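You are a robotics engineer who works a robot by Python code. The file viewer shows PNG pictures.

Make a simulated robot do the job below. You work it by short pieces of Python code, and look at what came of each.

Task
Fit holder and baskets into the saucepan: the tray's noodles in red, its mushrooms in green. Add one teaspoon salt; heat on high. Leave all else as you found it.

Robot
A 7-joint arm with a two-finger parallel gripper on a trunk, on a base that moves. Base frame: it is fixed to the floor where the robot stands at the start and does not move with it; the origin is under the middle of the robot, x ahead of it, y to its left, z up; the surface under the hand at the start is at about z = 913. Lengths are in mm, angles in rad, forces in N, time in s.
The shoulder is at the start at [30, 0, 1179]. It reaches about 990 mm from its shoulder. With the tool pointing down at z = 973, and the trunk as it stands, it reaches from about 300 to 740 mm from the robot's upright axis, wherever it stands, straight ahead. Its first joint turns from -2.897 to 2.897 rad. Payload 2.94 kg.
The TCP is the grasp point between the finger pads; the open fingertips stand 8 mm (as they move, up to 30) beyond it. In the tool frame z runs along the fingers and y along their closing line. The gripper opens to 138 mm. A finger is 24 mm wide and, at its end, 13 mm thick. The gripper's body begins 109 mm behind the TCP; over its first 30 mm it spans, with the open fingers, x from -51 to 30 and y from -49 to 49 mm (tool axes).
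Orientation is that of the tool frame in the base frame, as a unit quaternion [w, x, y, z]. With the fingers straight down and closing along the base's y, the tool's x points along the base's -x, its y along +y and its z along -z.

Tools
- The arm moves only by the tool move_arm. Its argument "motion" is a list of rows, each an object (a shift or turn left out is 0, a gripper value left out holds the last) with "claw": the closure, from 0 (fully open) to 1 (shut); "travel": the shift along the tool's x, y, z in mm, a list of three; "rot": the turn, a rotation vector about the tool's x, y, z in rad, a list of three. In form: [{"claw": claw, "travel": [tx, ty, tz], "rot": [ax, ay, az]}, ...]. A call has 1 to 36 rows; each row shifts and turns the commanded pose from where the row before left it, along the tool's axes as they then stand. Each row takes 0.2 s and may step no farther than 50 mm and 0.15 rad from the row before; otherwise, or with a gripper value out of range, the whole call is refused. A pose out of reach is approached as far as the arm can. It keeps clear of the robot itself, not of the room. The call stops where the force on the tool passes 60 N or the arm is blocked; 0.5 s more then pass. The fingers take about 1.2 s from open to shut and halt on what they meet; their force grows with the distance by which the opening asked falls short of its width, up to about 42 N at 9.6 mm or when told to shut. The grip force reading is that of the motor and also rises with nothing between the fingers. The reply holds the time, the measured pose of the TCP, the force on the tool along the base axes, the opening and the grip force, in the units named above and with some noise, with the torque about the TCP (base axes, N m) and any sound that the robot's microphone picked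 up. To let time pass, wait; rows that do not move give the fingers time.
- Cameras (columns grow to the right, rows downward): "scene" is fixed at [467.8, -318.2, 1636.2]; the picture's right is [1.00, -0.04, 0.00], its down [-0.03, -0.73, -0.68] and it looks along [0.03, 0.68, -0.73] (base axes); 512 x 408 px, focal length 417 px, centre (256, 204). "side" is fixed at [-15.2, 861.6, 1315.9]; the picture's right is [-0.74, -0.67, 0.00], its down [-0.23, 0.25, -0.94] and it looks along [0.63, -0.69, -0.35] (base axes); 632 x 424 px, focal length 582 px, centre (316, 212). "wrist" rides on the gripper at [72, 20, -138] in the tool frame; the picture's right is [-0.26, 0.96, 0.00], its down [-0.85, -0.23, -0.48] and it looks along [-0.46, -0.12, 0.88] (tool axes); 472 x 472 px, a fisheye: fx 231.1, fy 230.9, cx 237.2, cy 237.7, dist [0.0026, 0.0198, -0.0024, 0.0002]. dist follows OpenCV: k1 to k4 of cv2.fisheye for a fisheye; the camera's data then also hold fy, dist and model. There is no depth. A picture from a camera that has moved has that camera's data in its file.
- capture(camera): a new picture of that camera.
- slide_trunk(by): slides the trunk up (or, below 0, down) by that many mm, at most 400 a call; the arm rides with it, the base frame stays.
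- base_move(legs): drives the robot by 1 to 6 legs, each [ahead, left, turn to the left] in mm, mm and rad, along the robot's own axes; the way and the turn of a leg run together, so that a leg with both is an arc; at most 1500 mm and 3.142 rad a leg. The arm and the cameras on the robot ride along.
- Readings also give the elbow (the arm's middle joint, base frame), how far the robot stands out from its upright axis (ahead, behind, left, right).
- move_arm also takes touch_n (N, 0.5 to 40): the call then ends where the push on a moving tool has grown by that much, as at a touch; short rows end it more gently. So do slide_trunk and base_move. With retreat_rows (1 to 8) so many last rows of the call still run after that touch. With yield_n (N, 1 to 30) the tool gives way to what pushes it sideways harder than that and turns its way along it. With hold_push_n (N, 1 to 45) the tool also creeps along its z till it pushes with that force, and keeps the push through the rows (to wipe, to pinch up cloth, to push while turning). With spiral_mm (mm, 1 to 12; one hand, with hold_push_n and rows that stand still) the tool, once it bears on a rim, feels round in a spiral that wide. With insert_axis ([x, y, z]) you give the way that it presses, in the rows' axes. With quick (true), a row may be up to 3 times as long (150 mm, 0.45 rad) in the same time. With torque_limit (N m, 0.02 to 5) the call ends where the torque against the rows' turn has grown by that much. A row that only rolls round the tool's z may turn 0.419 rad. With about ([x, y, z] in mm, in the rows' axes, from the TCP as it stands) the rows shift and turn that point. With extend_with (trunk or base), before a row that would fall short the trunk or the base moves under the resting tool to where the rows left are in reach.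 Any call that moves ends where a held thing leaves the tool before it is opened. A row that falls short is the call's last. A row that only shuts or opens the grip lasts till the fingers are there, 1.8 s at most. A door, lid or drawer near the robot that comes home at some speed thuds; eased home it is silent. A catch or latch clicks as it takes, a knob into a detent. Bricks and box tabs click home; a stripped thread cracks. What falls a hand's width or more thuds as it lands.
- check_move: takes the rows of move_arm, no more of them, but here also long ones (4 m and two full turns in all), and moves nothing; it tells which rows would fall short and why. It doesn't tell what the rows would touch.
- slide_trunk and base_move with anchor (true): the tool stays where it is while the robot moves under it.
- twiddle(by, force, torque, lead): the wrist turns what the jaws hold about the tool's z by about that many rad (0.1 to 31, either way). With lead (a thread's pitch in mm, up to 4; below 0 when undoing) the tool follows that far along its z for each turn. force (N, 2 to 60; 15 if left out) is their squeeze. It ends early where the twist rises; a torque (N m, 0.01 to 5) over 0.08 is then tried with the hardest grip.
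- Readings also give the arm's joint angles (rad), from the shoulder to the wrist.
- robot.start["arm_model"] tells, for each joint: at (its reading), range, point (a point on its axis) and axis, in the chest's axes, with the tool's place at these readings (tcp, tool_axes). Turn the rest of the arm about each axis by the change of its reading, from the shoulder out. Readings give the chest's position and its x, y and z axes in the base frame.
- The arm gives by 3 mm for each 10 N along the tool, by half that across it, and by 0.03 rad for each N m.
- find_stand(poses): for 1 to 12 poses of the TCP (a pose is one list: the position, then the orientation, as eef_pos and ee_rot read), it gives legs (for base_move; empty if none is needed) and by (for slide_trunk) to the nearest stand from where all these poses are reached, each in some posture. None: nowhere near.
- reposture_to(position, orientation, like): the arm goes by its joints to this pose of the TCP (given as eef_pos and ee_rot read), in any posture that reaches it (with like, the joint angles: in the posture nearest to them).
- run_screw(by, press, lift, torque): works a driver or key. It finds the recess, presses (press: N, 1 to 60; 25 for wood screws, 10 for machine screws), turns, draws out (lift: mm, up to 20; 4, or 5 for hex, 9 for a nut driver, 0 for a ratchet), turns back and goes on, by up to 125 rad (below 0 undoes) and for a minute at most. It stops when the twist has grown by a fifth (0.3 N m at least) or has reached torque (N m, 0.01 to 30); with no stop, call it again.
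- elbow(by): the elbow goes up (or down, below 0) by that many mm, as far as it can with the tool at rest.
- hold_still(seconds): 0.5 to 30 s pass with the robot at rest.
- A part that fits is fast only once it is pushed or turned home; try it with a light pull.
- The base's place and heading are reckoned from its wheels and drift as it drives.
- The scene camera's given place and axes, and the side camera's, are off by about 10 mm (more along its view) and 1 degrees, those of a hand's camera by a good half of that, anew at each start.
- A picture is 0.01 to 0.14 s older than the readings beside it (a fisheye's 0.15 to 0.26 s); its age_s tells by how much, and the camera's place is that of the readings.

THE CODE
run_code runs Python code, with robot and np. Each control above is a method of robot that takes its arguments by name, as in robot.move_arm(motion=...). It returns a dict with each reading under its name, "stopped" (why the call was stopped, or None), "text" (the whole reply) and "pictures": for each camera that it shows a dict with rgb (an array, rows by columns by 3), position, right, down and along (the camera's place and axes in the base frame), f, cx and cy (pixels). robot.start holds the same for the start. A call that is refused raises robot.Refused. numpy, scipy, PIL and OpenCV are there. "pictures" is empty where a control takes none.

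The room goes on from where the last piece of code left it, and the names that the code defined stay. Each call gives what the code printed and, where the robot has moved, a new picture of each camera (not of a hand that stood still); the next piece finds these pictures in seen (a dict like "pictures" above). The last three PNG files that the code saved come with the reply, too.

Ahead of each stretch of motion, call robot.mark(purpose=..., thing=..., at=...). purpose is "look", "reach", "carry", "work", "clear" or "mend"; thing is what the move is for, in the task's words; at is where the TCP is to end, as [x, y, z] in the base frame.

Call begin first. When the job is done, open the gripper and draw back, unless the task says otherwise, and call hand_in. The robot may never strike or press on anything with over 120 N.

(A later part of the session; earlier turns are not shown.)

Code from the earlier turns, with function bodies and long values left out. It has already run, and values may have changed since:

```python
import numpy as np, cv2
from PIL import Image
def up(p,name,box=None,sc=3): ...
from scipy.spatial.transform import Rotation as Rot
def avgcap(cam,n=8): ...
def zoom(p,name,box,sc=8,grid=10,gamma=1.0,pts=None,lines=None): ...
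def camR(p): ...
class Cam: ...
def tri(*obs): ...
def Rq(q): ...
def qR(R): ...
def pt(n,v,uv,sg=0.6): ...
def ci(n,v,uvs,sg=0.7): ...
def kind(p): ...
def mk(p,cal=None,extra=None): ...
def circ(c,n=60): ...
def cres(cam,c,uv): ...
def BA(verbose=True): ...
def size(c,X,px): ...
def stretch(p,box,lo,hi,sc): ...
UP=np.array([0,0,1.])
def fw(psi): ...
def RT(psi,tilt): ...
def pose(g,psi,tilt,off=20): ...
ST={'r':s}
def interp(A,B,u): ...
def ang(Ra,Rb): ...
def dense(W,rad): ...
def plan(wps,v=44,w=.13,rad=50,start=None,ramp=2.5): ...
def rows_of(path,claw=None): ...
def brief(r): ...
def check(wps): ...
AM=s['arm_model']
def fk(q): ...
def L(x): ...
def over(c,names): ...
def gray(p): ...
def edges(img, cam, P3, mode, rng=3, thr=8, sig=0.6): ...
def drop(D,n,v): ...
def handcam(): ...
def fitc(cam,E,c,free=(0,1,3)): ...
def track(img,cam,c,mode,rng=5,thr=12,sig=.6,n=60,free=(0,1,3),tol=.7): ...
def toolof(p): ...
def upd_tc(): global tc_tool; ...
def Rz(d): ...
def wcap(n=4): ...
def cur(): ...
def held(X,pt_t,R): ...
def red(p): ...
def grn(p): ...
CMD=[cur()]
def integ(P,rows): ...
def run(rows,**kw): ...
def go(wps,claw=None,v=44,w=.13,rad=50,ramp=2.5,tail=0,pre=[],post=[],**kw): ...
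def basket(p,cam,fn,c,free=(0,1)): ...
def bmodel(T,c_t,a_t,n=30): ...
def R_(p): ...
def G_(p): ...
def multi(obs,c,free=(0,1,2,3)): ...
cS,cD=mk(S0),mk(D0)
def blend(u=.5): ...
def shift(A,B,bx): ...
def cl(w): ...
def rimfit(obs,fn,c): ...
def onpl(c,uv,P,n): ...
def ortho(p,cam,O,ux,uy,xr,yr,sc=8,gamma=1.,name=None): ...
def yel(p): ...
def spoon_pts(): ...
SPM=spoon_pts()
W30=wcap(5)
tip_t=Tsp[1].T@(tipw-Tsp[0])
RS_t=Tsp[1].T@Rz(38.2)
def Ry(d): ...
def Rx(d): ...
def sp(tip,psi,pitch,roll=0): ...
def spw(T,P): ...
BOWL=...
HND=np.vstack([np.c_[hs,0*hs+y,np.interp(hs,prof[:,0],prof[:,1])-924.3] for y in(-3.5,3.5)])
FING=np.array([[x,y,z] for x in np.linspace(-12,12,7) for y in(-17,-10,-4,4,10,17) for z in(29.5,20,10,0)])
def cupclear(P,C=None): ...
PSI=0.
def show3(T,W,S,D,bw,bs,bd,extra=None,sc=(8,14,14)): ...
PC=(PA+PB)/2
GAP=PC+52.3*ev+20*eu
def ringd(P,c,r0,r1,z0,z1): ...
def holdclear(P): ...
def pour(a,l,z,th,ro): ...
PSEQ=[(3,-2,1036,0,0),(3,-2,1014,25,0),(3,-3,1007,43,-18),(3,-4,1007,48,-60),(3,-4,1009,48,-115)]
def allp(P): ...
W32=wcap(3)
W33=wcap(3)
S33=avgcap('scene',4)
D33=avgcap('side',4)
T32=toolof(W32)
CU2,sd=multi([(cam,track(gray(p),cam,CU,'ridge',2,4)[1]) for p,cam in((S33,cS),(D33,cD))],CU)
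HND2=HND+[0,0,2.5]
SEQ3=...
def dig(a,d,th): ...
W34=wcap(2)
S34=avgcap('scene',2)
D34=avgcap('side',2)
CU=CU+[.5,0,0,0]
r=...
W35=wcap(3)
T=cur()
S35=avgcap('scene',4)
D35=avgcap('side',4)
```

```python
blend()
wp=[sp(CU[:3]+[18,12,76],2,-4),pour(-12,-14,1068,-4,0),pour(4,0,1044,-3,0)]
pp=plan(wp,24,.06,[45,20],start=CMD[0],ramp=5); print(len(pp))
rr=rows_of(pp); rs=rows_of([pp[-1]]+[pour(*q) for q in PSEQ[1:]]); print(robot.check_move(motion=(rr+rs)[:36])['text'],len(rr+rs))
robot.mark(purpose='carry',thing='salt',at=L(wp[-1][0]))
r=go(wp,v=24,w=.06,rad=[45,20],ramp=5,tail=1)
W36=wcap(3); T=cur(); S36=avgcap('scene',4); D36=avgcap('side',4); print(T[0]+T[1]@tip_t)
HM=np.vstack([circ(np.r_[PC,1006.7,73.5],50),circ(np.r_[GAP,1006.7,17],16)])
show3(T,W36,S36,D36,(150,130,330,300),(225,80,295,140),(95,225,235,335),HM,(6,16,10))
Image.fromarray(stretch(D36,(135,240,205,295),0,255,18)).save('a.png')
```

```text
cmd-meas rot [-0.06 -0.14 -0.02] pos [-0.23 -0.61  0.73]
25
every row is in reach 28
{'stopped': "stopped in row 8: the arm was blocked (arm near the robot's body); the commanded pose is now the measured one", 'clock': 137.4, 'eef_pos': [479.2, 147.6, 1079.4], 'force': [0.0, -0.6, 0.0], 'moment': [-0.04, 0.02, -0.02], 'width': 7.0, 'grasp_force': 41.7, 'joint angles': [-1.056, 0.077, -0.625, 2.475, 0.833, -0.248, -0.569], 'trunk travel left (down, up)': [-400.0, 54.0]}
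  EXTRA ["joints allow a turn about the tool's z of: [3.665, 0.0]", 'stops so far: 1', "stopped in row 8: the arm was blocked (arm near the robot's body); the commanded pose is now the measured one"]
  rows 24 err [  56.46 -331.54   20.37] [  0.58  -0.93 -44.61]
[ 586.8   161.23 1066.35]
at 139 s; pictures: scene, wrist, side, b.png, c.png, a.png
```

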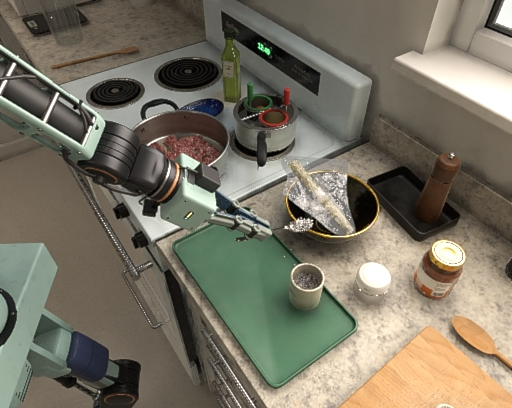

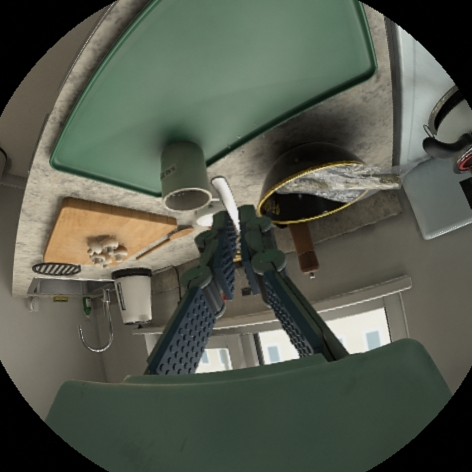

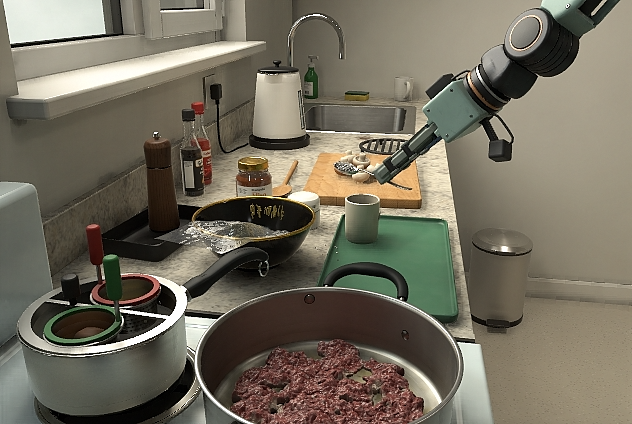

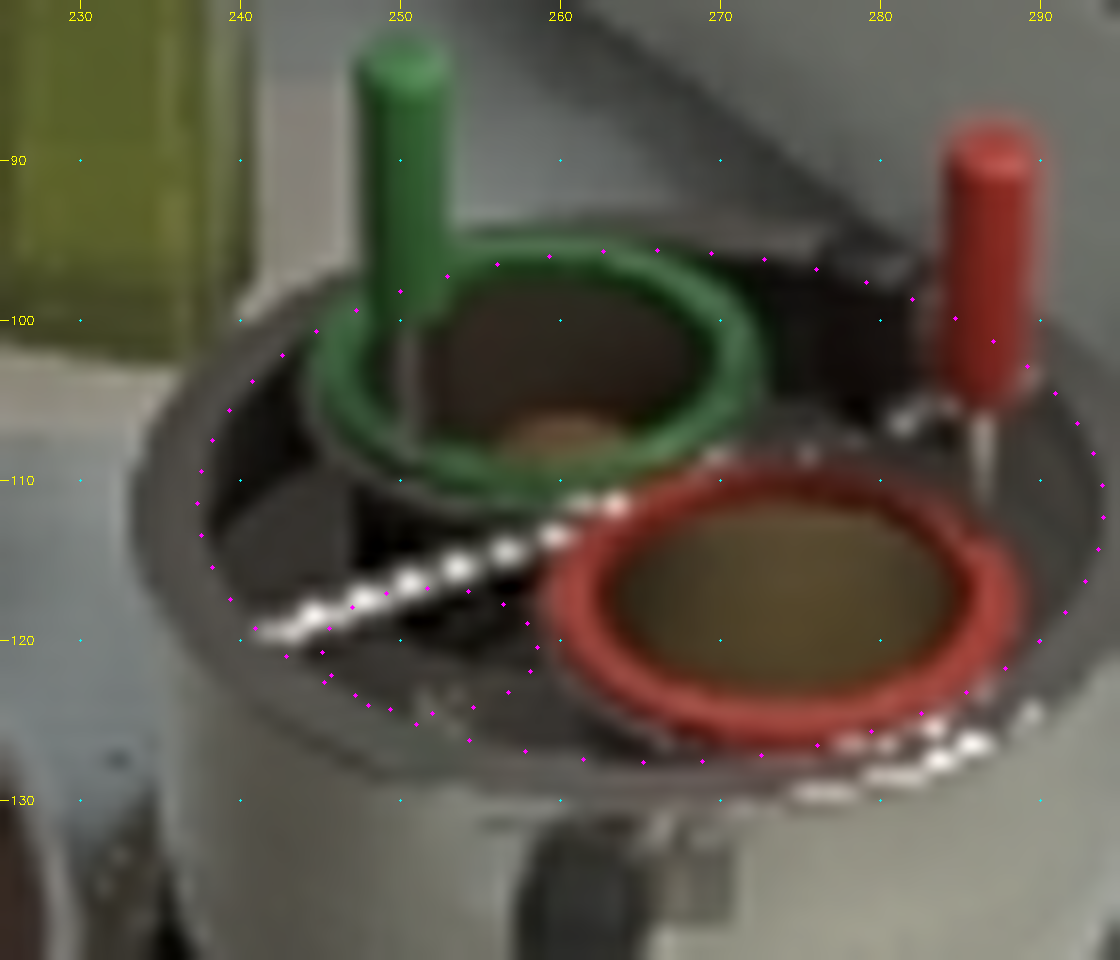

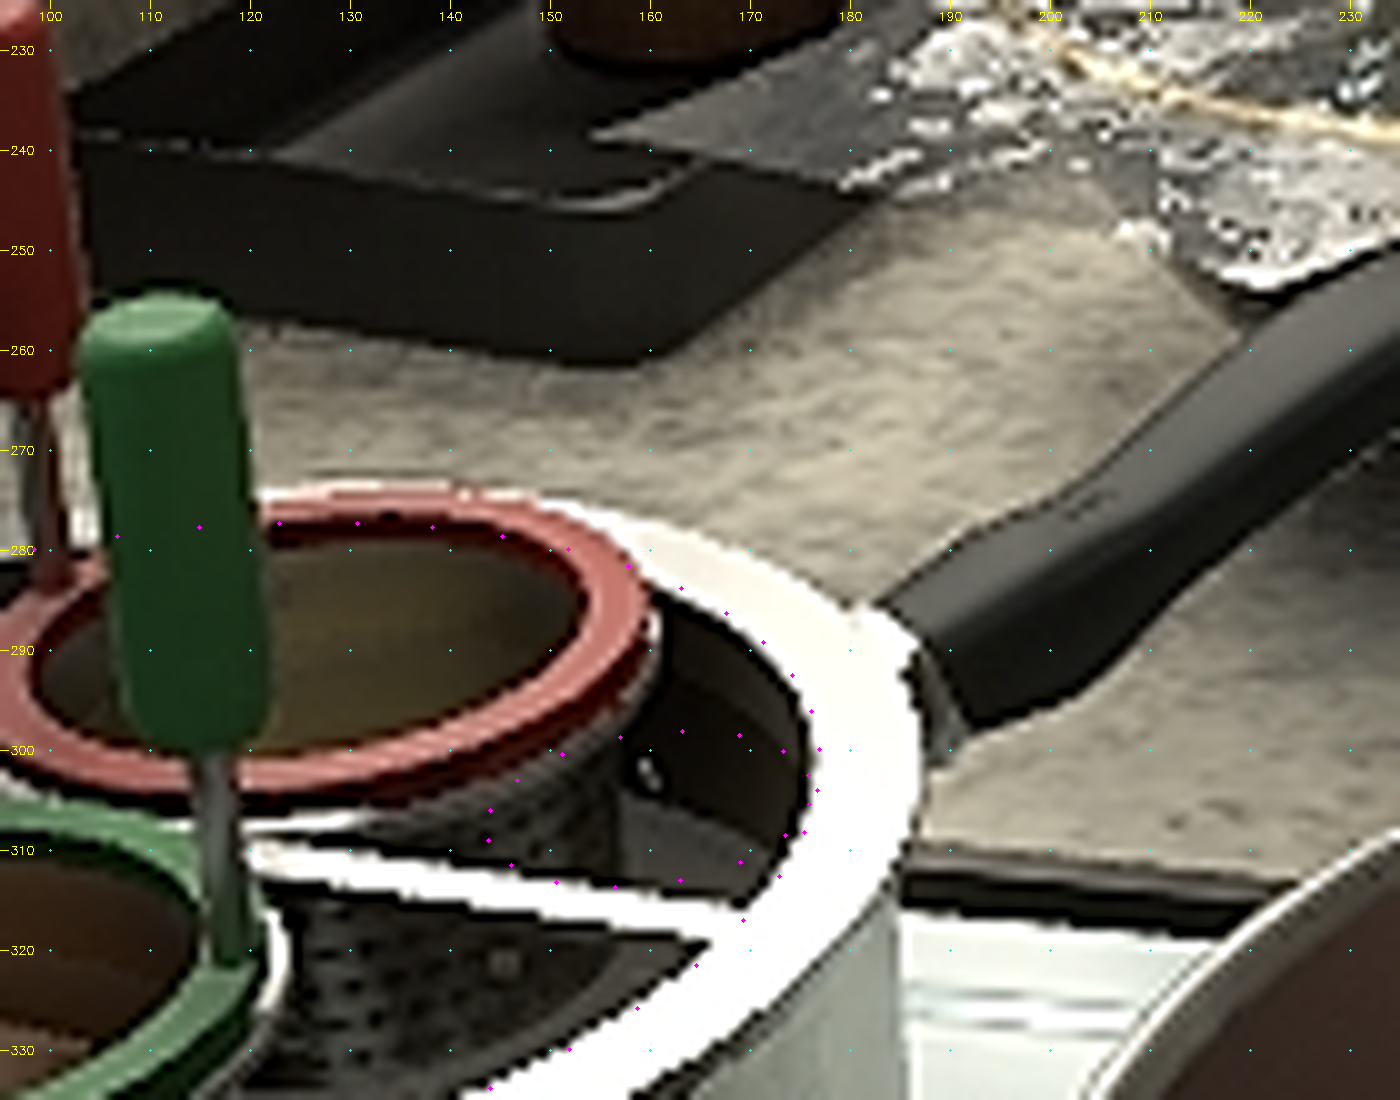

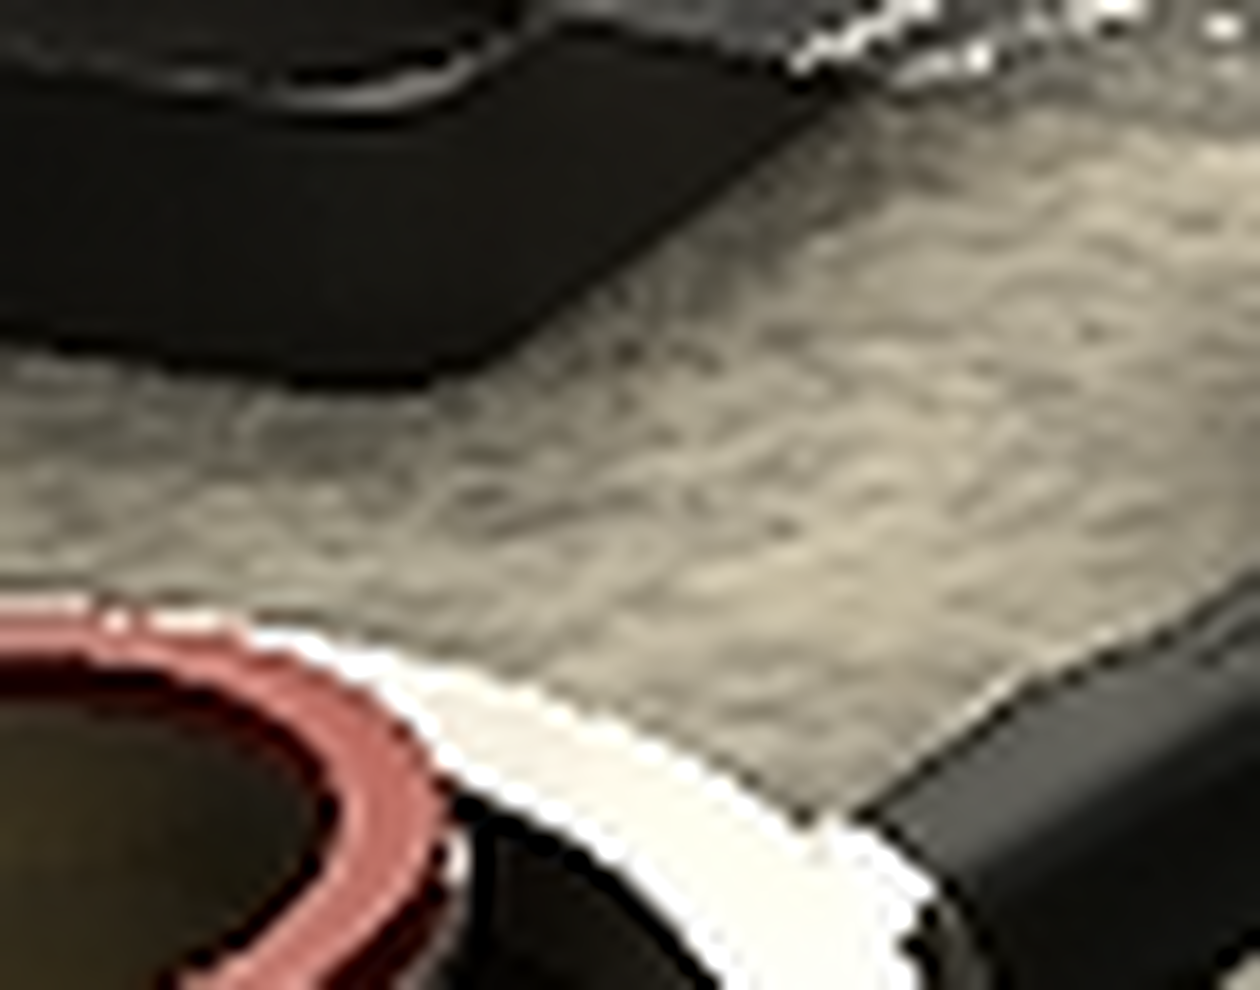

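```python
print(ST['r']['text'])
Image.fromarray(stretch(S36,(255,205,345,310),0,255,11)).save('a.png')
Image.fromarray(stretch(D36,(320,150,400,260),0,255,11)).save('b.png')
zoom(W36,'c.png',(120,80,330,230),6,grid=0)
RNG=np.array(AM['range']); CH=np.array([0,0,1179.])
def jac(q):
    p,R,_=fk(q); J=np.zeros((6,7))
    for i in range(7):
        d=np.array(q,float); d[i]+=1e-5; p2,R2,_=fk(d); J[:3,i]=(p2-p)/1e-5/300; J[3:,i]=Rot.from_matrix(R2@R.T).as_rotvec()/1e-5
    return J
def simpath(pp,q,sub=3,show=True,ch=None):
    q=np.array(q,float); Q=[q.copy()]; p0,R0_,_=fk(q); off=pp[0][0]-p0
    for A,B in zip(pp[:-1],pp[1:]):
        for u in np.linspace(0,1,sub+1)[1:]:
            P=interp(A,B,u)
            for it in range(3):
                p,R,_=fk(q); e=np.r_[(P[0]-off-p)/300,Rot.from_matrix(P[1]@R.T).as_rotvec()]; J=jac(q)
                q=q+J.T@np.linalg.solve(J@J.T+1e-5*np.eye(6),e)
        Q.append(q.copy())
        if show: print(q,round(np.linalg.svd(jac(q))[1][-1],3))
    return np.array(Q)
q0=ST['r']['joint angles']; print(np.linalg.svd(jac(q0))[1]); T=cur(); CMD[0]=T
optA=[pour(-12,-14,1068,-4,0),pour(4,0,1044,-3,0)]
optB=[sp([585,330,1067],10,-4),pour(-12,-14,1068,-4,0),pour(4,0,1044,-3,0)]
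for o in(optA,optB):
    pp=plan(o,30,.08,60,ramp=3); Q=simpath(pp,q0); print(abs(np.diff(Q,axis=0)).max(),robot.check_move(motion=rows_of(pp))['text'])
```

```text
clock: 137.4
eef_pos: [479.2, 147.6, 1079.4]
ee_rot: [0.39, -0.059, 0.919, 0.026]
force: [0.0, -0.6, 0.0]
moment: [-0.04, 0.02, -0.02]
width: 7.0
grasp_force: 41.7
joint angles: [-1.056, 0.077, -0.625, 2.475, 0.833, -0.248, -0.569]
elbow: [75.4, 34.0, 1537.5]
joints allow a turn about the tool's z of: [3.665, 0.0]
trunk travel left (down, up): [-400.0, 54.0]
robot x, y, heading: [3.0, 0.4, -0.006]
stands out: [510.0, 283.0, 283.0, 283.0]
chest position: [-0.9, 0.3, 1180.0]
chest axes: [[1.0, 0.0, 0.0001], [0.0, 1.0, -0.0002], [-0.0001, 0.0002, 1.0]]
stops so far: 1
stopped in row 8: the arm was blocked (arm near the robot's body); the commanded pose is now the measured one
[2.85 2.79 1.44 0.65 0.47 0.08]
[-1.06  0.08 -0.62  2.47  0.83 -0.25 -0.57] 0.084
[-1.07  0.08 -0.6   2.47  0.81 -0.24 -0.55] 0.084
[-1.08  0.09 -0.57  2.45  0.76 -0.23 -0.52] 0.082
[-1.08  0.11 -0.53  2.44  0.69 -0.22 -0.47] 0.081
[-1.07  0.12 -0.48  2.41  0.62 -0.2  -0.41] 0.081
[-1.04  0.14 -0.41  2.38  0.53 -0.19 -0.35] 0.083
[-1.    0.16 -0.34  2.35  0.44 -0.17 -0.29] 0.086
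[-0.95  0.19 -0.25  2.31  0.35 -0.16 -0.23] 0.091
[-0.89  0.21 -0.15  2.27  0.26 -0.14 -0.18] 0.097
[-0.83  0.24 -0.05  2.22  0.19 -0.13 -0.14] 0.105
[-0.76  0.28  0.04  2.17  0.12 -0.11 -0.12] 0.114
[-0.72  0.32  0.12  2.11  0.08 -0.09 -0.12] 0.128
[-0.73  0.37  0.14  2.06  0.06 -0.08 -0.13] 0.143
[-0.78  0.4   0.11  2.04  0.08 -0.08 -0.13] 0.154
[-0.79  0.41  0.09  2.03  0.09 -0.08 -0.13] 0.157
0.09950537653860239 every row is in reach
[-1.07  0.08 -0.62  2.47  0.87 -0.25 -0.59] 0.086
[-1.11  0.1  -0.62  2.45  0.95 -0.26 -0.64] 0.088
[-1.16  0.13 -0.62  2.42  1.08 -0.26 -0.72] 0.092
[-1.22  0.17 -0.61  2.37  1.22 -0.27 -0.8 ] 0.095
[-1.27  0.22 -0.61  2.32  1.36 -0.28 -0.89] 0.097
[-1.3   0.25 -0.59  2.26  1.47 -0.28 -0.97] 0.098
[-1.31  0.28 -0.57  2.23  1.5  -0.26 -1.01] 0.093
[-1.32  0.3  -0.55  2.2   1.46 -0.23 -1.  ] 0.081
[-1.31  0.3  -0.53  2.19  1.35 -0.19 -0.94] 0.07
[-1.26  0.3  -0.47  2.18  1.2  -0.16 -0.85] 0.068
[-1.18  0.29 -0.37  2.17  1.04 -0.15 -0.76] 0.073
[-1.06  0.29 -0.25  2.16  0.88 -0.13 -0.68] 0.08
[-0.93  0.29 -0.1   2.15  0.75 -0.12 -0.62] 0.088
[-0.81  0.31  0.04  2.12  0.63 -0.11 -0.58] 0.098
[-0.69  0.33  0.17  2.1   0.53 -0.1  -0.56] 0.111
[-0.64  0.37  0.25  2.06  0.48 -0.09 -0.56] 0.126
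[-0.68  0.41  0.22  2.04  0.49 -0.09 -0.57] 0.133
[-0.7   0.42  0.21  2.03  0.5  -0.09 -0.57] 0.135
0.16470930461564515 every row is in reach
at 143 s; pictures: scene, wrist, side, a.png, b.png, c.png
```

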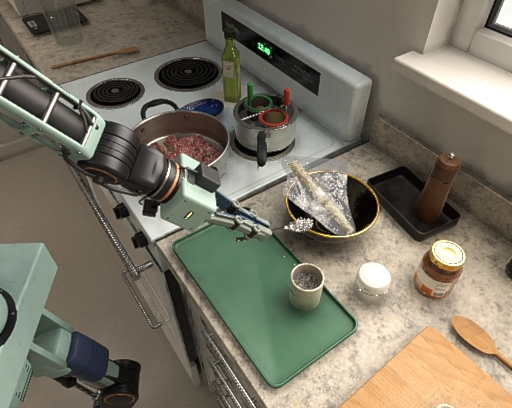

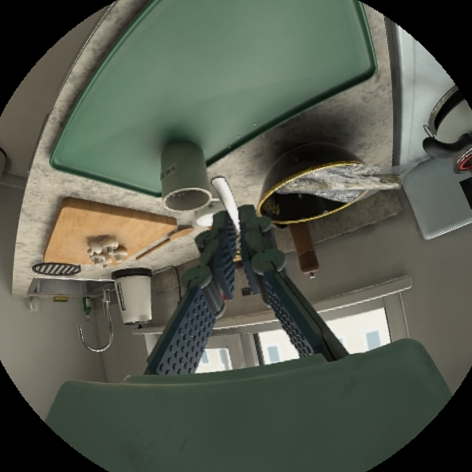

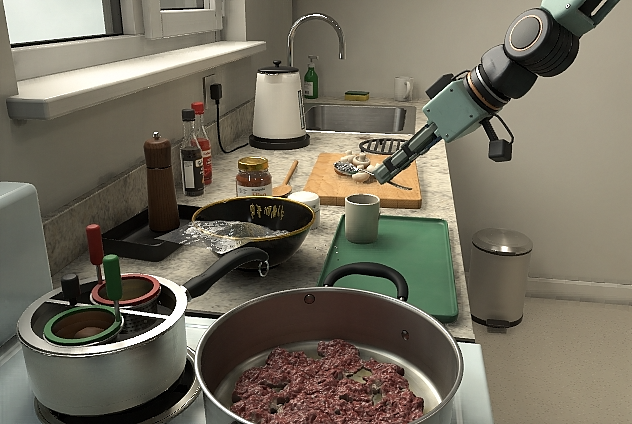

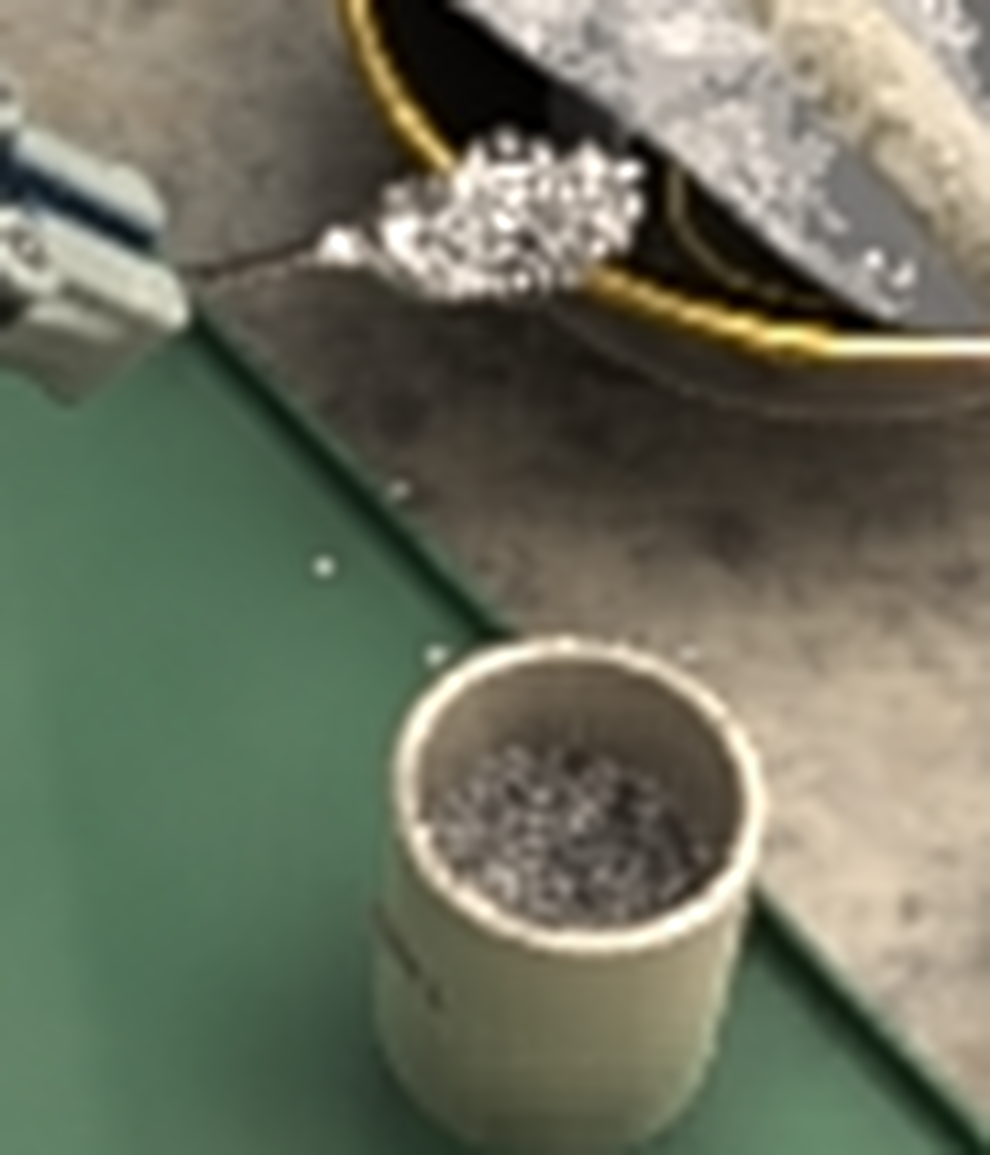

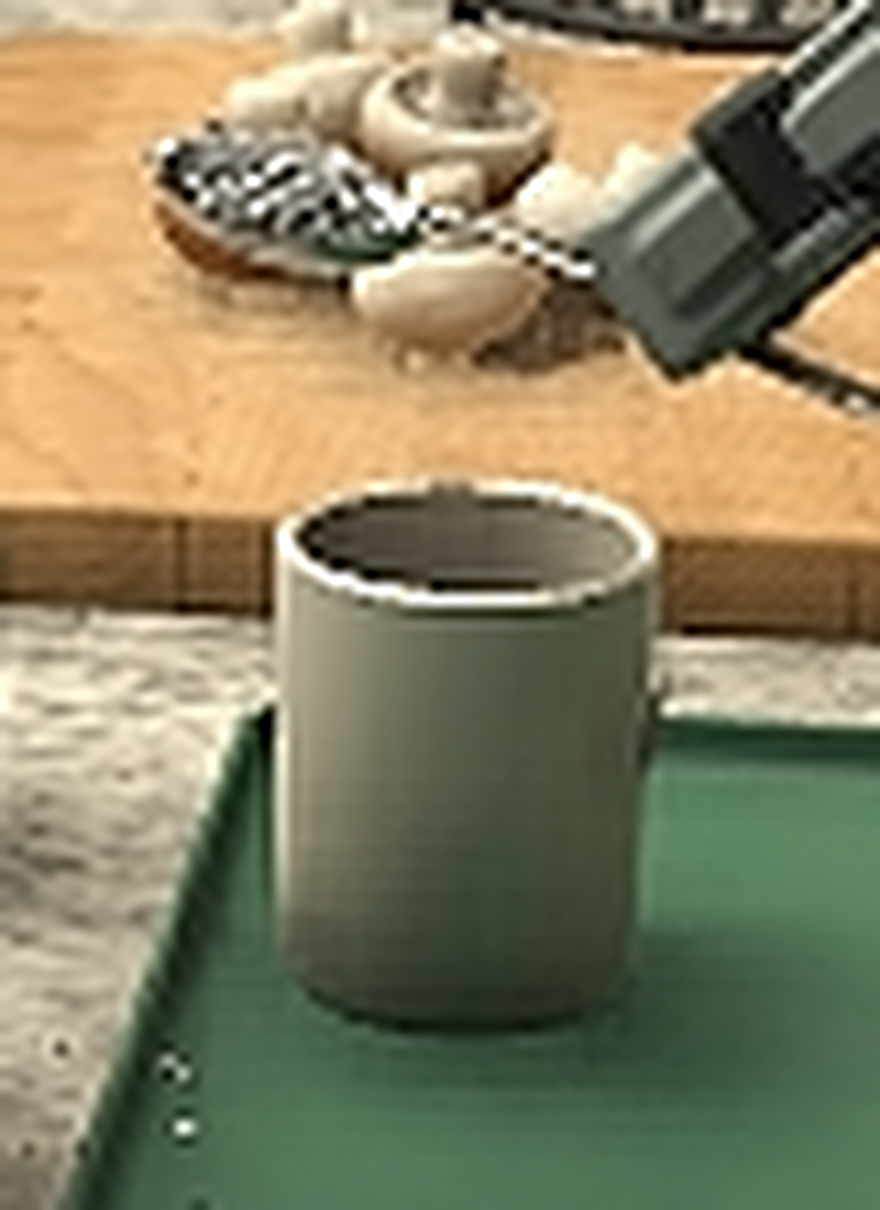

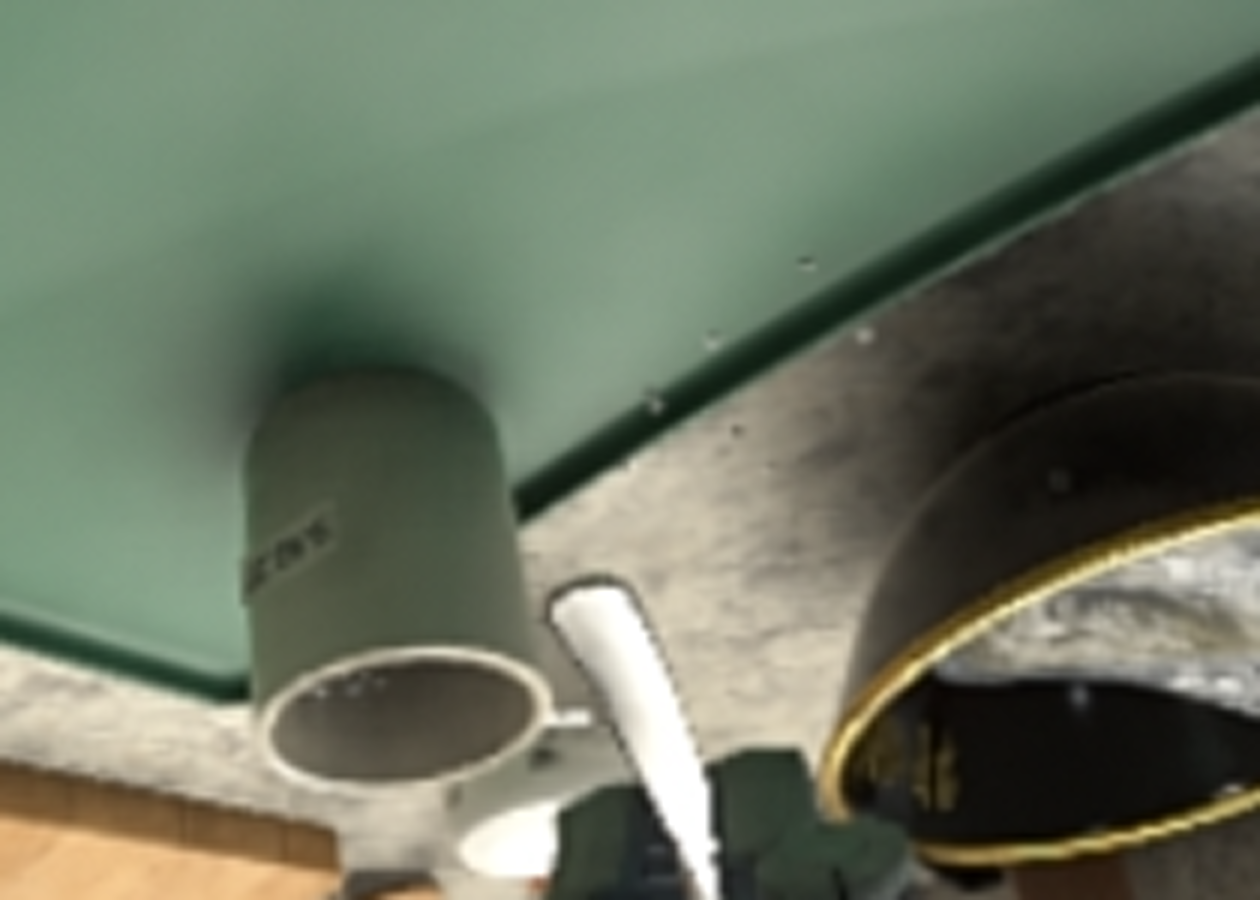

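```python
J=jac(q0); Jp=np.linalg.pinv(J)
for nm,tr,ro in [('rz-',[0,0,0],[0,0,-.15]),('rz+',[0,0,0],[0,0,.15]),('back',-T[1].T@fw(8)*15,[0,0,0]),('fwd',T[1].T@fw(8)*40,[0,0,0]),('left',T[1].T@fw(98)*25,[0,0,0]),('right',-T[1].T@fw(98)*25,[0,0,0]),('yawR',[0,0,0],-T[1].T@UP*.1),('yawL',[0,0,0],T[1].T@UP*.1),('up',T[1].T@UP*25,[0,0,0])]:
    dq=Jp@np.r_[T[1]@np.array(tr)/300,T[1]@np.array(ro)]
    print(nm,dq,robot.check_move(motion=[{'travel':[float(x) for x in tr],'rot':[float(x) for x in ro]}])['text'])
```

```text
rz- [-0.02  0.   -0.02 -0.   -0.    0.   -0.15] every row is in reach
rz+ [ 0.02 -0.    0.02  0.    0.   -0.    0.15] every row is in reach
back [-0.03 -0.04 -0.01  0.04  0.07 -0.03 -0.06] every row is in reach
fwd [ 0.08  0.11  0.02 -0.11 -0.18  0.08  0.17] every row is in reach
left [-0.08  0.02  0.   -0.02  0.19 -0.02 -0.12] every row is in reach
right [ 0.08 -0.02 -0.    0.02 -0.19  0.02  0.12] every row is in reach
yawR [-0.11  0.02 -0.05 -0.02  0.38 -0.05 -0.25] every row is in reach
yawL [ 0.11 -0.02  0.05  0.02 -0.38  0.05  0.25] every row is in reach
up [-0.1  -0.08 -0.09 -0.02  0.36  0.03 -0.39] every row is in reach
at 147 s; pictures: scene, wrist, side
```

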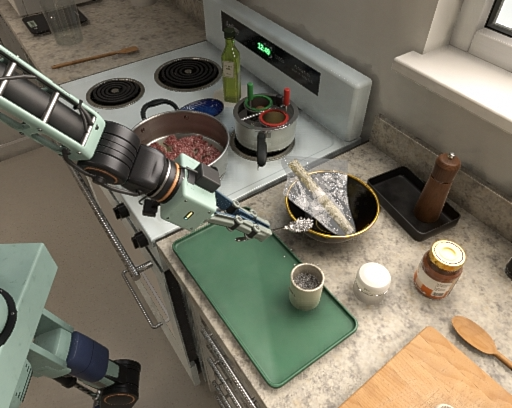

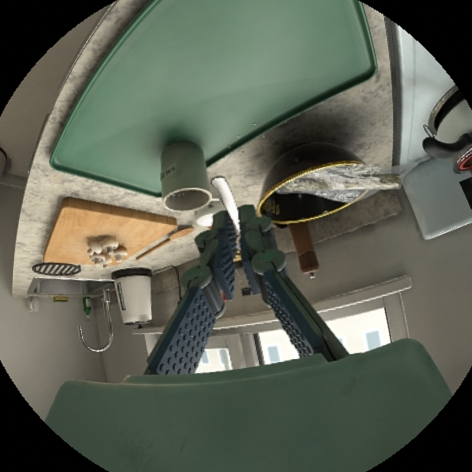

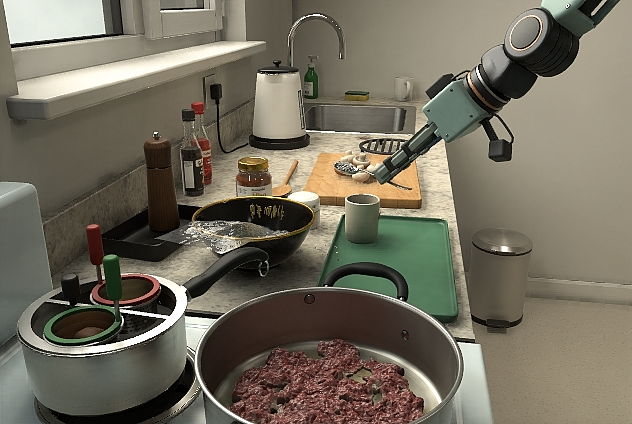

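```python
tp=T[0]+T[1]@tip_t
wp=[sp([628,250,1067],8,-4)]
robot.mark(purpose='carry',thing='salt',at=L(sp(np.r_[GAP,1044],15,-3)[0]))
r=go(wp,v=10,w=.03,ramp=4)
W37=wcap(1); T=cur(); S37=avgcap('scene',1)
Image.fromarray(stretch(S37,(255,160,365,300),0,255,8)).save('a.png')
print(ST['r']['elbow'])
```

```text
{'stopped': None, 'clock': 151.3, 'eef_pos': [521.7, 234.7, 1079.5], 'force': [-0.2, 0.1, 0.1], 'moment': [-0.04, 0.02, 0.0], 'width': 7.0, 'grasp_force': 42.0, 'joint angles': [-0.965, 0.258, -0.391, 2.229, 1.349, -0.251, -0.949], 'trunk travel left (down, up)': [-400.0, 54.0]}
  EXTRA ["joints allow a turn about the tool's z of: [4.014, -5.061]", 'stops so far: 1']
  rows 14 err [ 0.28 -0.71 -0.66] [-0.04  0.15 -0.14]
[110.3, 94.4, 1519.9]
at 152 s; pictures: scene, wrist, side, a.png
```

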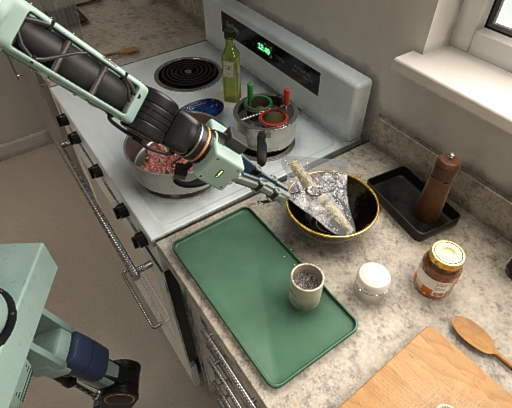

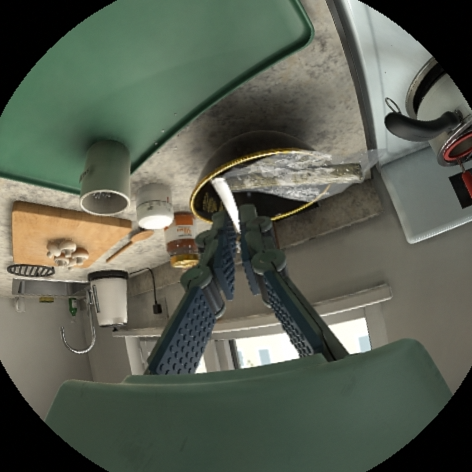

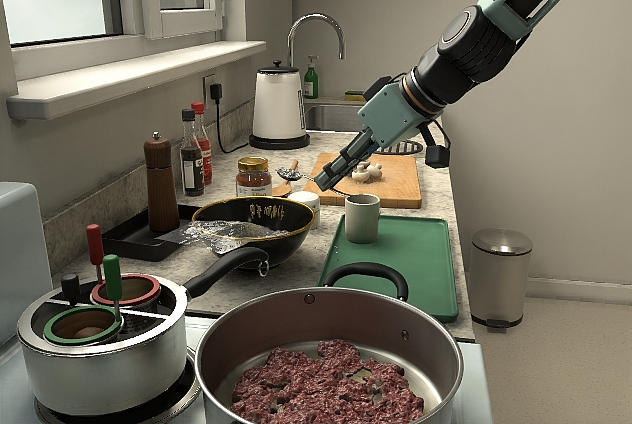

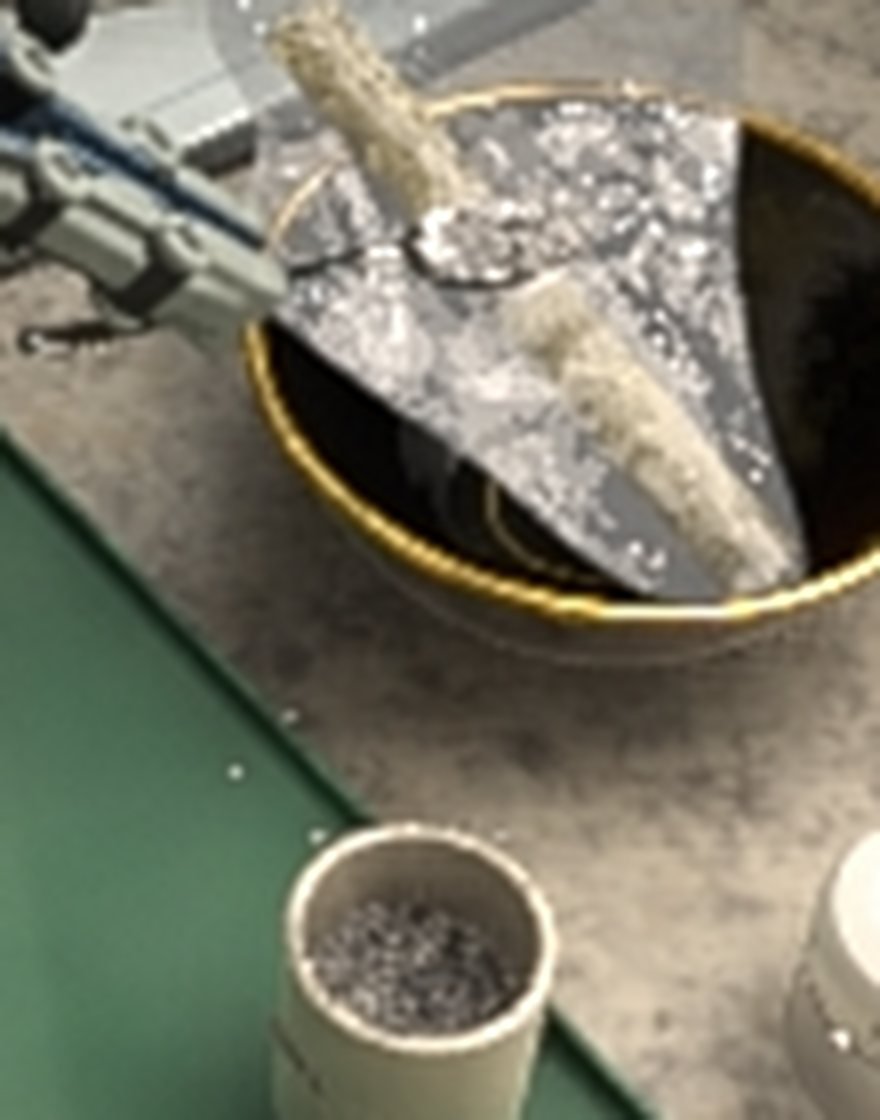

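```python
q0=ST['r']['joint angles']; blend()
for PP,sg in((22.,1),(30.,1),(22.,-1)):
    wp=[pour(0,-25,1067,-4,0),pour(4,0,1044,-3,0)]
    ps=[pour(a,l*sg,z,th,ro*sg) for a,l,z,th,ro in[(3,-2,1018,20,0),(3,-3,1010,36,-18),(3,-4,1009,42,-60),(3,-4,1010,40,-115)]]
    pp=plan(wp,70,.2,20,ramp=.5)+ps
    print(PP,sg); Q=simpath(pp,q0,sub=3); print(robot.check_move(motion=rows_of(pp))['text'])
```

```text
cmd-meas rot [-0.1   0.02 -0.11] pos [ 0.83 -0.07 -0.92]
22.0 1
[-1.05  0.27 -0.35  2.21  1.49 -0.3  -1.03] 0.107
[-1.11  0.29 -0.3   2.16  1.6  -0.35 -1.1 ] 0.126
[-1.16  0.33 -0.24  2.1   1.7  -0.4  -1.16] 0.147
[-1.2   0.37 -0.18  2.03  1.79 -0.45 -1.22] 0.168
[-1.24  0.43 -0.13  1.94  1.86 -0.49 -1.28] 0.19
[-1.26  0.53 -0.09  1.82  1.92 -0.53 -1.32] 0.209
[-0.87  0.62  0.27  1.44  2.61 -0.86 -2.16] 0.346
[-0.95  1.    0.31  0.68  2.63 -1.56 -2.57] 0.169
[-16.04  -1.37  16.39  -5.99 -10.62   4.07  -9.56] 0.039
[-15.44 -16.04  10.12   4.69 -13.06  -4.54   6.53] 0.376
would fall short: row 9, 10 (row 9: the arm is stretched; short by 8.0 mm and 0.471 rad; another posture of the arm reaches the last pose; with extend_with the robot looks for a place from which the rows are in reach)
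30.0 1
[-1.04  0.27 -0.34  2.21  1.43 -0.28 -1.01] 0.099
[-1.11  0.29 -0.29  2.17  1.51 -0.3  -1.08] 0.107
[-1.16  0.33 -0.24  2.1   1.6  -0.32 -1.16] 0.115
[-1.2   0.38 -0.18  2.02  1.69 -0.33 -1.25] 0.123
[-1.23  0.48 -0.13  1.92  1.76 -0.36 -1.29] 0.139
[-0.81  0.59  0.29  1.5   2.65 -0.79 -2.34] 0.352
[-0.91  0.92  0.32  0.84  2.63 -1.45 -2.68] 0.216
[-1.18  1.2   0.16  0.46  2.27 -1.75 -3.19] 0.097
[-1.42  1.02 -0.06  1.3   1.78 -1.44 -3.18] 0.349
every row is in reach
22.0 -1
[-1.05  0.27 -0.35  2.21  1.49 -0.3  -1.03] 0.107
[-1.11  0.29 -0.3   2.16  1.6  -0.35 -1.1 ] 0.126
[-1.16  0.33 -0.24  2.1   1.7  -0.4  -1.16] 0.147
[-1.2   0.37 -0.18  2.03  1.79 -0.45 -1.22] 0.168
[-1.24  0.43 -0.13  1.94  1.86 -0.49 -1.28] 0.19
[-1.26  0.53 -0.09  1.82  1.92 -0.53 -1.32] 0.209
[-0.88  0.63  0.27  1.43  2.61 -0.87 -2.15] 0.344
[-0.63  0.73  0.43  1.21  2.96 -1.02 -2.32] 0.308
[-0.18  0.68  0.73  1.65  3.48 -0.46 -2.38] 0.31
[ 0.3   1.74  1.5   2.18  3.27  0.78 -2.61] 0.388
every row is in reach
at 156 s; pictures: scene, wrist, side
```

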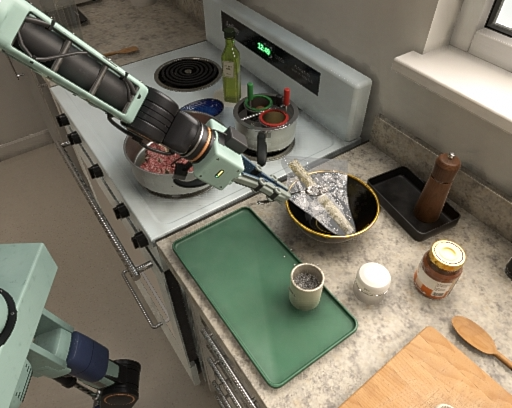

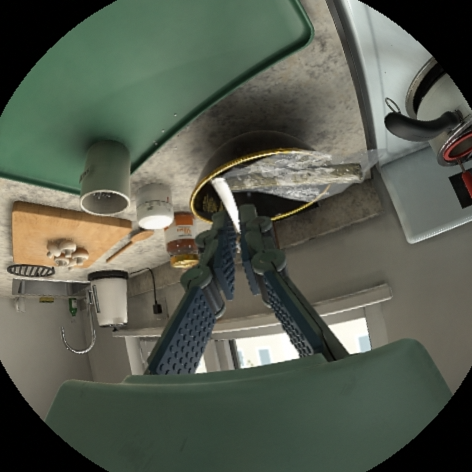

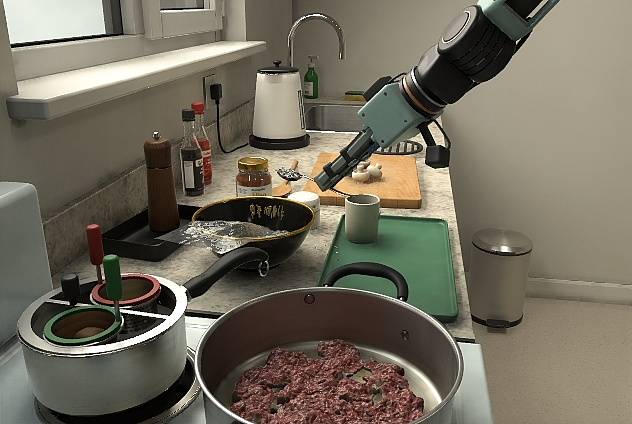

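```python
def pr(dx,dy,z,psi,th,ro): return sp(np.r_[GAP,z]+[dx,dy,0],psi,th,ro)
def lowpt(P): R=spw(P,SPM[17:]); return R[R[:,2].argmin()]-np.r_[GAP,1007]
PS=[(5,0,1018,12,20,0),(4,1,1010,-2,37,12),(4,1,1008,-22,50,50),(4,0,1008,-28,54,90),(4,-1,1009,-22,54,125)]
wp=[pr(5,-25,1067,15,-4,0),pr(5,0,1044,15,-3,0)]
pp=plan(wp,70,.2,20,ramp=.5)+[pr(*q) for q in PS]
Q=simpath(pp,q0,sub=3); print(robot.check_move(motion=rows_of(pp))['text'])
BODY=np.array([[x,y,z] for x in(-51,30) for y in(-49,49) for z in(-109,-180)]+[[95,20,-150]])
for q in PS:
    P=pr(*q); print(q,holdclear(allp(P)),lowpt(P),'normal tilt',round(np.degrees(np.arccos((P[1]@RS_t)[2,2]))),'body z',(P[0]+BODY@P[1].T)[:,2].min().round())
```

```text
[-1.06  0.28 -0.35  2.2   1.54 -0.32 -1.06] 0.116
[-1.13  0.31 -0.28  2.14  1.68 -0.4  -1.13] 0.146
[-1.18  0.35 -0.22  2.07  1.8  -0.47 -1.18] 0.178
[-1.23  0.41 -0.16  1.97  1.89 -0.55 -1.23] 0.211
[-1.27  0.47 -0.11  1.86  1.97 -0.62 -1.28] 0.243
[-1.28  0.59 -0.07  1.71  2.03 -0.66 -1.32] 0.264
[-0.95  0.69  0.22  1.31  2.6  -0.97 -1.97] 0.328
[-0.82  0.82  0.3   1.    2.9  -1.17 -1.89] 0.258
[-0.79  0.57  0.18  1.53  3.12 -0.44 -1.18] 0.305
[-1.81  0.77 -0.92  1.81  3.34  0.06 -0.24] 0.307
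[-2.14  1.44 -1.42  1.74  3.88 -0.17  0.22] 0.265
every row is in reach
(5, 0, 1018, 12, 20, 0) [ 8.1 11.1 13.9 33.7 32.1] [ 5.  0. 11.] normal tilt 20 body z 1164.0
(4, 1, 1010, -2, 37, 12) [ 6.3  6.7 12.5 29.  27.2] [ 2.85 -2.51  2.83] normal tilt 39 body z 1187.0
(4, 1, 1008, -22, 50, 50) [ 8.5  6.1  9.1 27.2 24.3] [-3.17 -0.96 -0.29] normal tilt 66 body z 1148.0
(4, 0, 1008, -28, 54, 90) [14.4  5.1  9.3 27.7 24.7] [-2.46  3.44 -0.84] normal tilt 90 body z 1094.0
(4, -1, 1009, -22, 54, 125) [17.8  6.4 10.5 28.5 25.8] [2.16 1.98 0.83] normal tilt 110 body z 1054.0
at 159 s; pictures: scene, wrist, side
```

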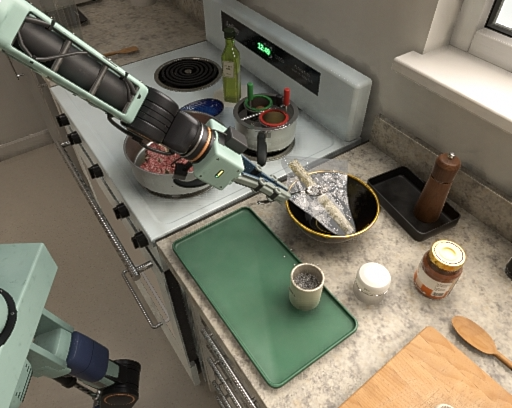

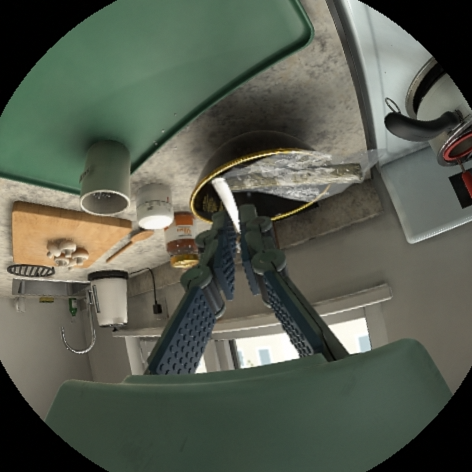

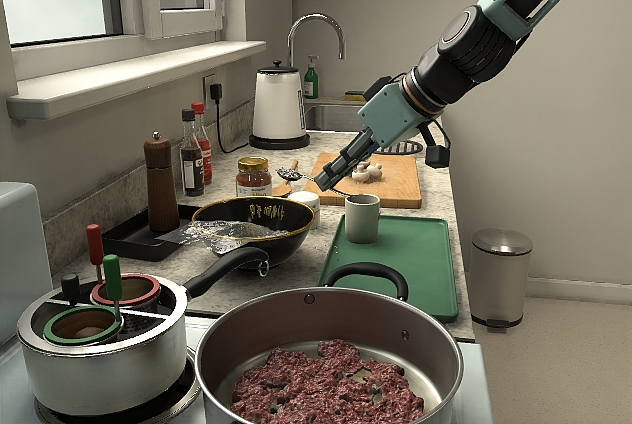

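```python
OPT={'right':(15,[(5,0,1018,8,20,0),(4,1,1010,-14,36,14),(4,-1,1008,-46,47,50),(3,-2,1008,-56,50,88),(3,-3,1009,-52,50,120)]),
     'left':(26,[(7,2,1019,27,18,-6),(7,0,1012,28,30,-28),(9,0,1012,29,34,-65),(7,3,1013,30,36,-108)])}
for k,(ps0,PS) in OPT.items():
    wp=[pr(5,-25,1067,ps0,-4,0),pr(5,0,1044,ps0,-3,0)]
    pp=plan(wp,120,.3,20,ramp=.5)+[pr(*q) for q in PS]
    print(k); Q=simpath(pp,q0,sub=3); print(robot.check_move(motion=rows_of(pp))['text'])
    for q in PS:
        P=pr(*q); print(q,holdclear(allp(P)),lowpt(P),'normal tilt',round(np.degrees(np.arccos((P[1]@RS_t)[2,2]))),'body z',(P[0]+BODY@P[1].T)[:,2].min().round())
```

```text
right
[-1.1   0.29 -0.32  2.17  1.62 -0.36 -1.1 ] 0.13
[-1.19  0.35 -0.23  2.07  1.8  -0.47 -1.18] 0.178
[-1.25  0.44 -0.14  1.92  1.93 -0.58 -1.25] 0.227
[-1.28  0.59 -0.07  1.71  2.03 -0.66 -1.32] 0.263
[-0.98  0.72  0.2   1.26  2.61 -1.02 -1.91] 0.317
[-0.89  0.83  0.23  0.98  2.89 -1.15 -1.63] 0.251
[-1.2   0.67 -0.19  1.38  2.84 -0.57 -0.42] 0.31
[-1.74  1.02 -0.84  1.28  2.72 -0.68  0.69] 0.302
[-1.74  1.35 -1.02  0.92  2.79 -1.08  1.13] 0.234
every row is in reach
(5, 0, 1018, 8, 20, 0) [ 8.3 10.6 13.9 33.1 31.2] [ 5.  0. 11.] normal tilt 20 body z 1164.0
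(4, 1, 1010, -14, 36, 14) [ 6.9  5.3 11.7 26.7 24. ] [ 2.09 -2.15  2.71] normal tilt 38 body z 1183.0
(4, -1, 1008, -46, 47, 50) [11.7  4.3  8.1 24.6 13.3] [-3.29  0.08 -0.6 ] normal tilt 64 body z 1145.0
(3, -2, 1008, -56, 50, 88) [17.6  4.2  9.4 23.  11.8] [-1.21  3.81 -1.34] normal tilt 89 body z 1088.0
(3, -3, 1009, -52, 50, 120) [15.2  6.3 10.1 23.4 17.1] [1.79 4.24 0.26] normal tilt 109 body z 1046.0
left
[-1.07  0.27 -0.33  2.2   1.5  -0.31 -1.04] 0.109
[-1.16  0.31 -0.25  2.13  1.63 -0.36 -1.13] 0.13
[-1.22  0.37 -0.18  2.03  1.74 -0.4  -1.23] 0.151
[-1.24  0.5  -0.11  1.88  1.84 -0.44 -1.31] 0.172
[-0.91  0.62  0.24  1.46  2.54 -0.86 -2.24] 0.343
[-1.01  0.89  0.25  0.96  2.49 -1.39 -2.61] 0.25
[-1.21  1.08  0.13  0.79  2.19 -1.6  -2.97] 0.206
[-1.39  1.06 -0.02  1.21  1.81 -1.49 -3.11] 0.328
every row is in reach
(7, 2, 1019, 27, 18, -6) [ 8.7 12.8 12.5 33.9 33.6] [ 4.65  4.85 11.86] normal tilt 19 body z 1154.0
(7, 0, 1012, 28, 30, -28) [ 5.2 11.   9.3 36.3 37.5] [0.5  3.54 3.56] normal tilt 40 body z 1155.0
(9, 0, 1012, 29, 34, -65) [ 5.3 16.3  7.6 38.2 42. ] [-1.88 -1.25  1.  ] normal tilt 69 body z 1102.0
(7, 3, 1013, 30, 36, -108) [ 6.2 18.6  9.3 34.1 36.3] [-0.57 -4.9   2.  ] normal tilt 104 body z 1024.0
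at 163 s; pictures: scene, wrist, side
```

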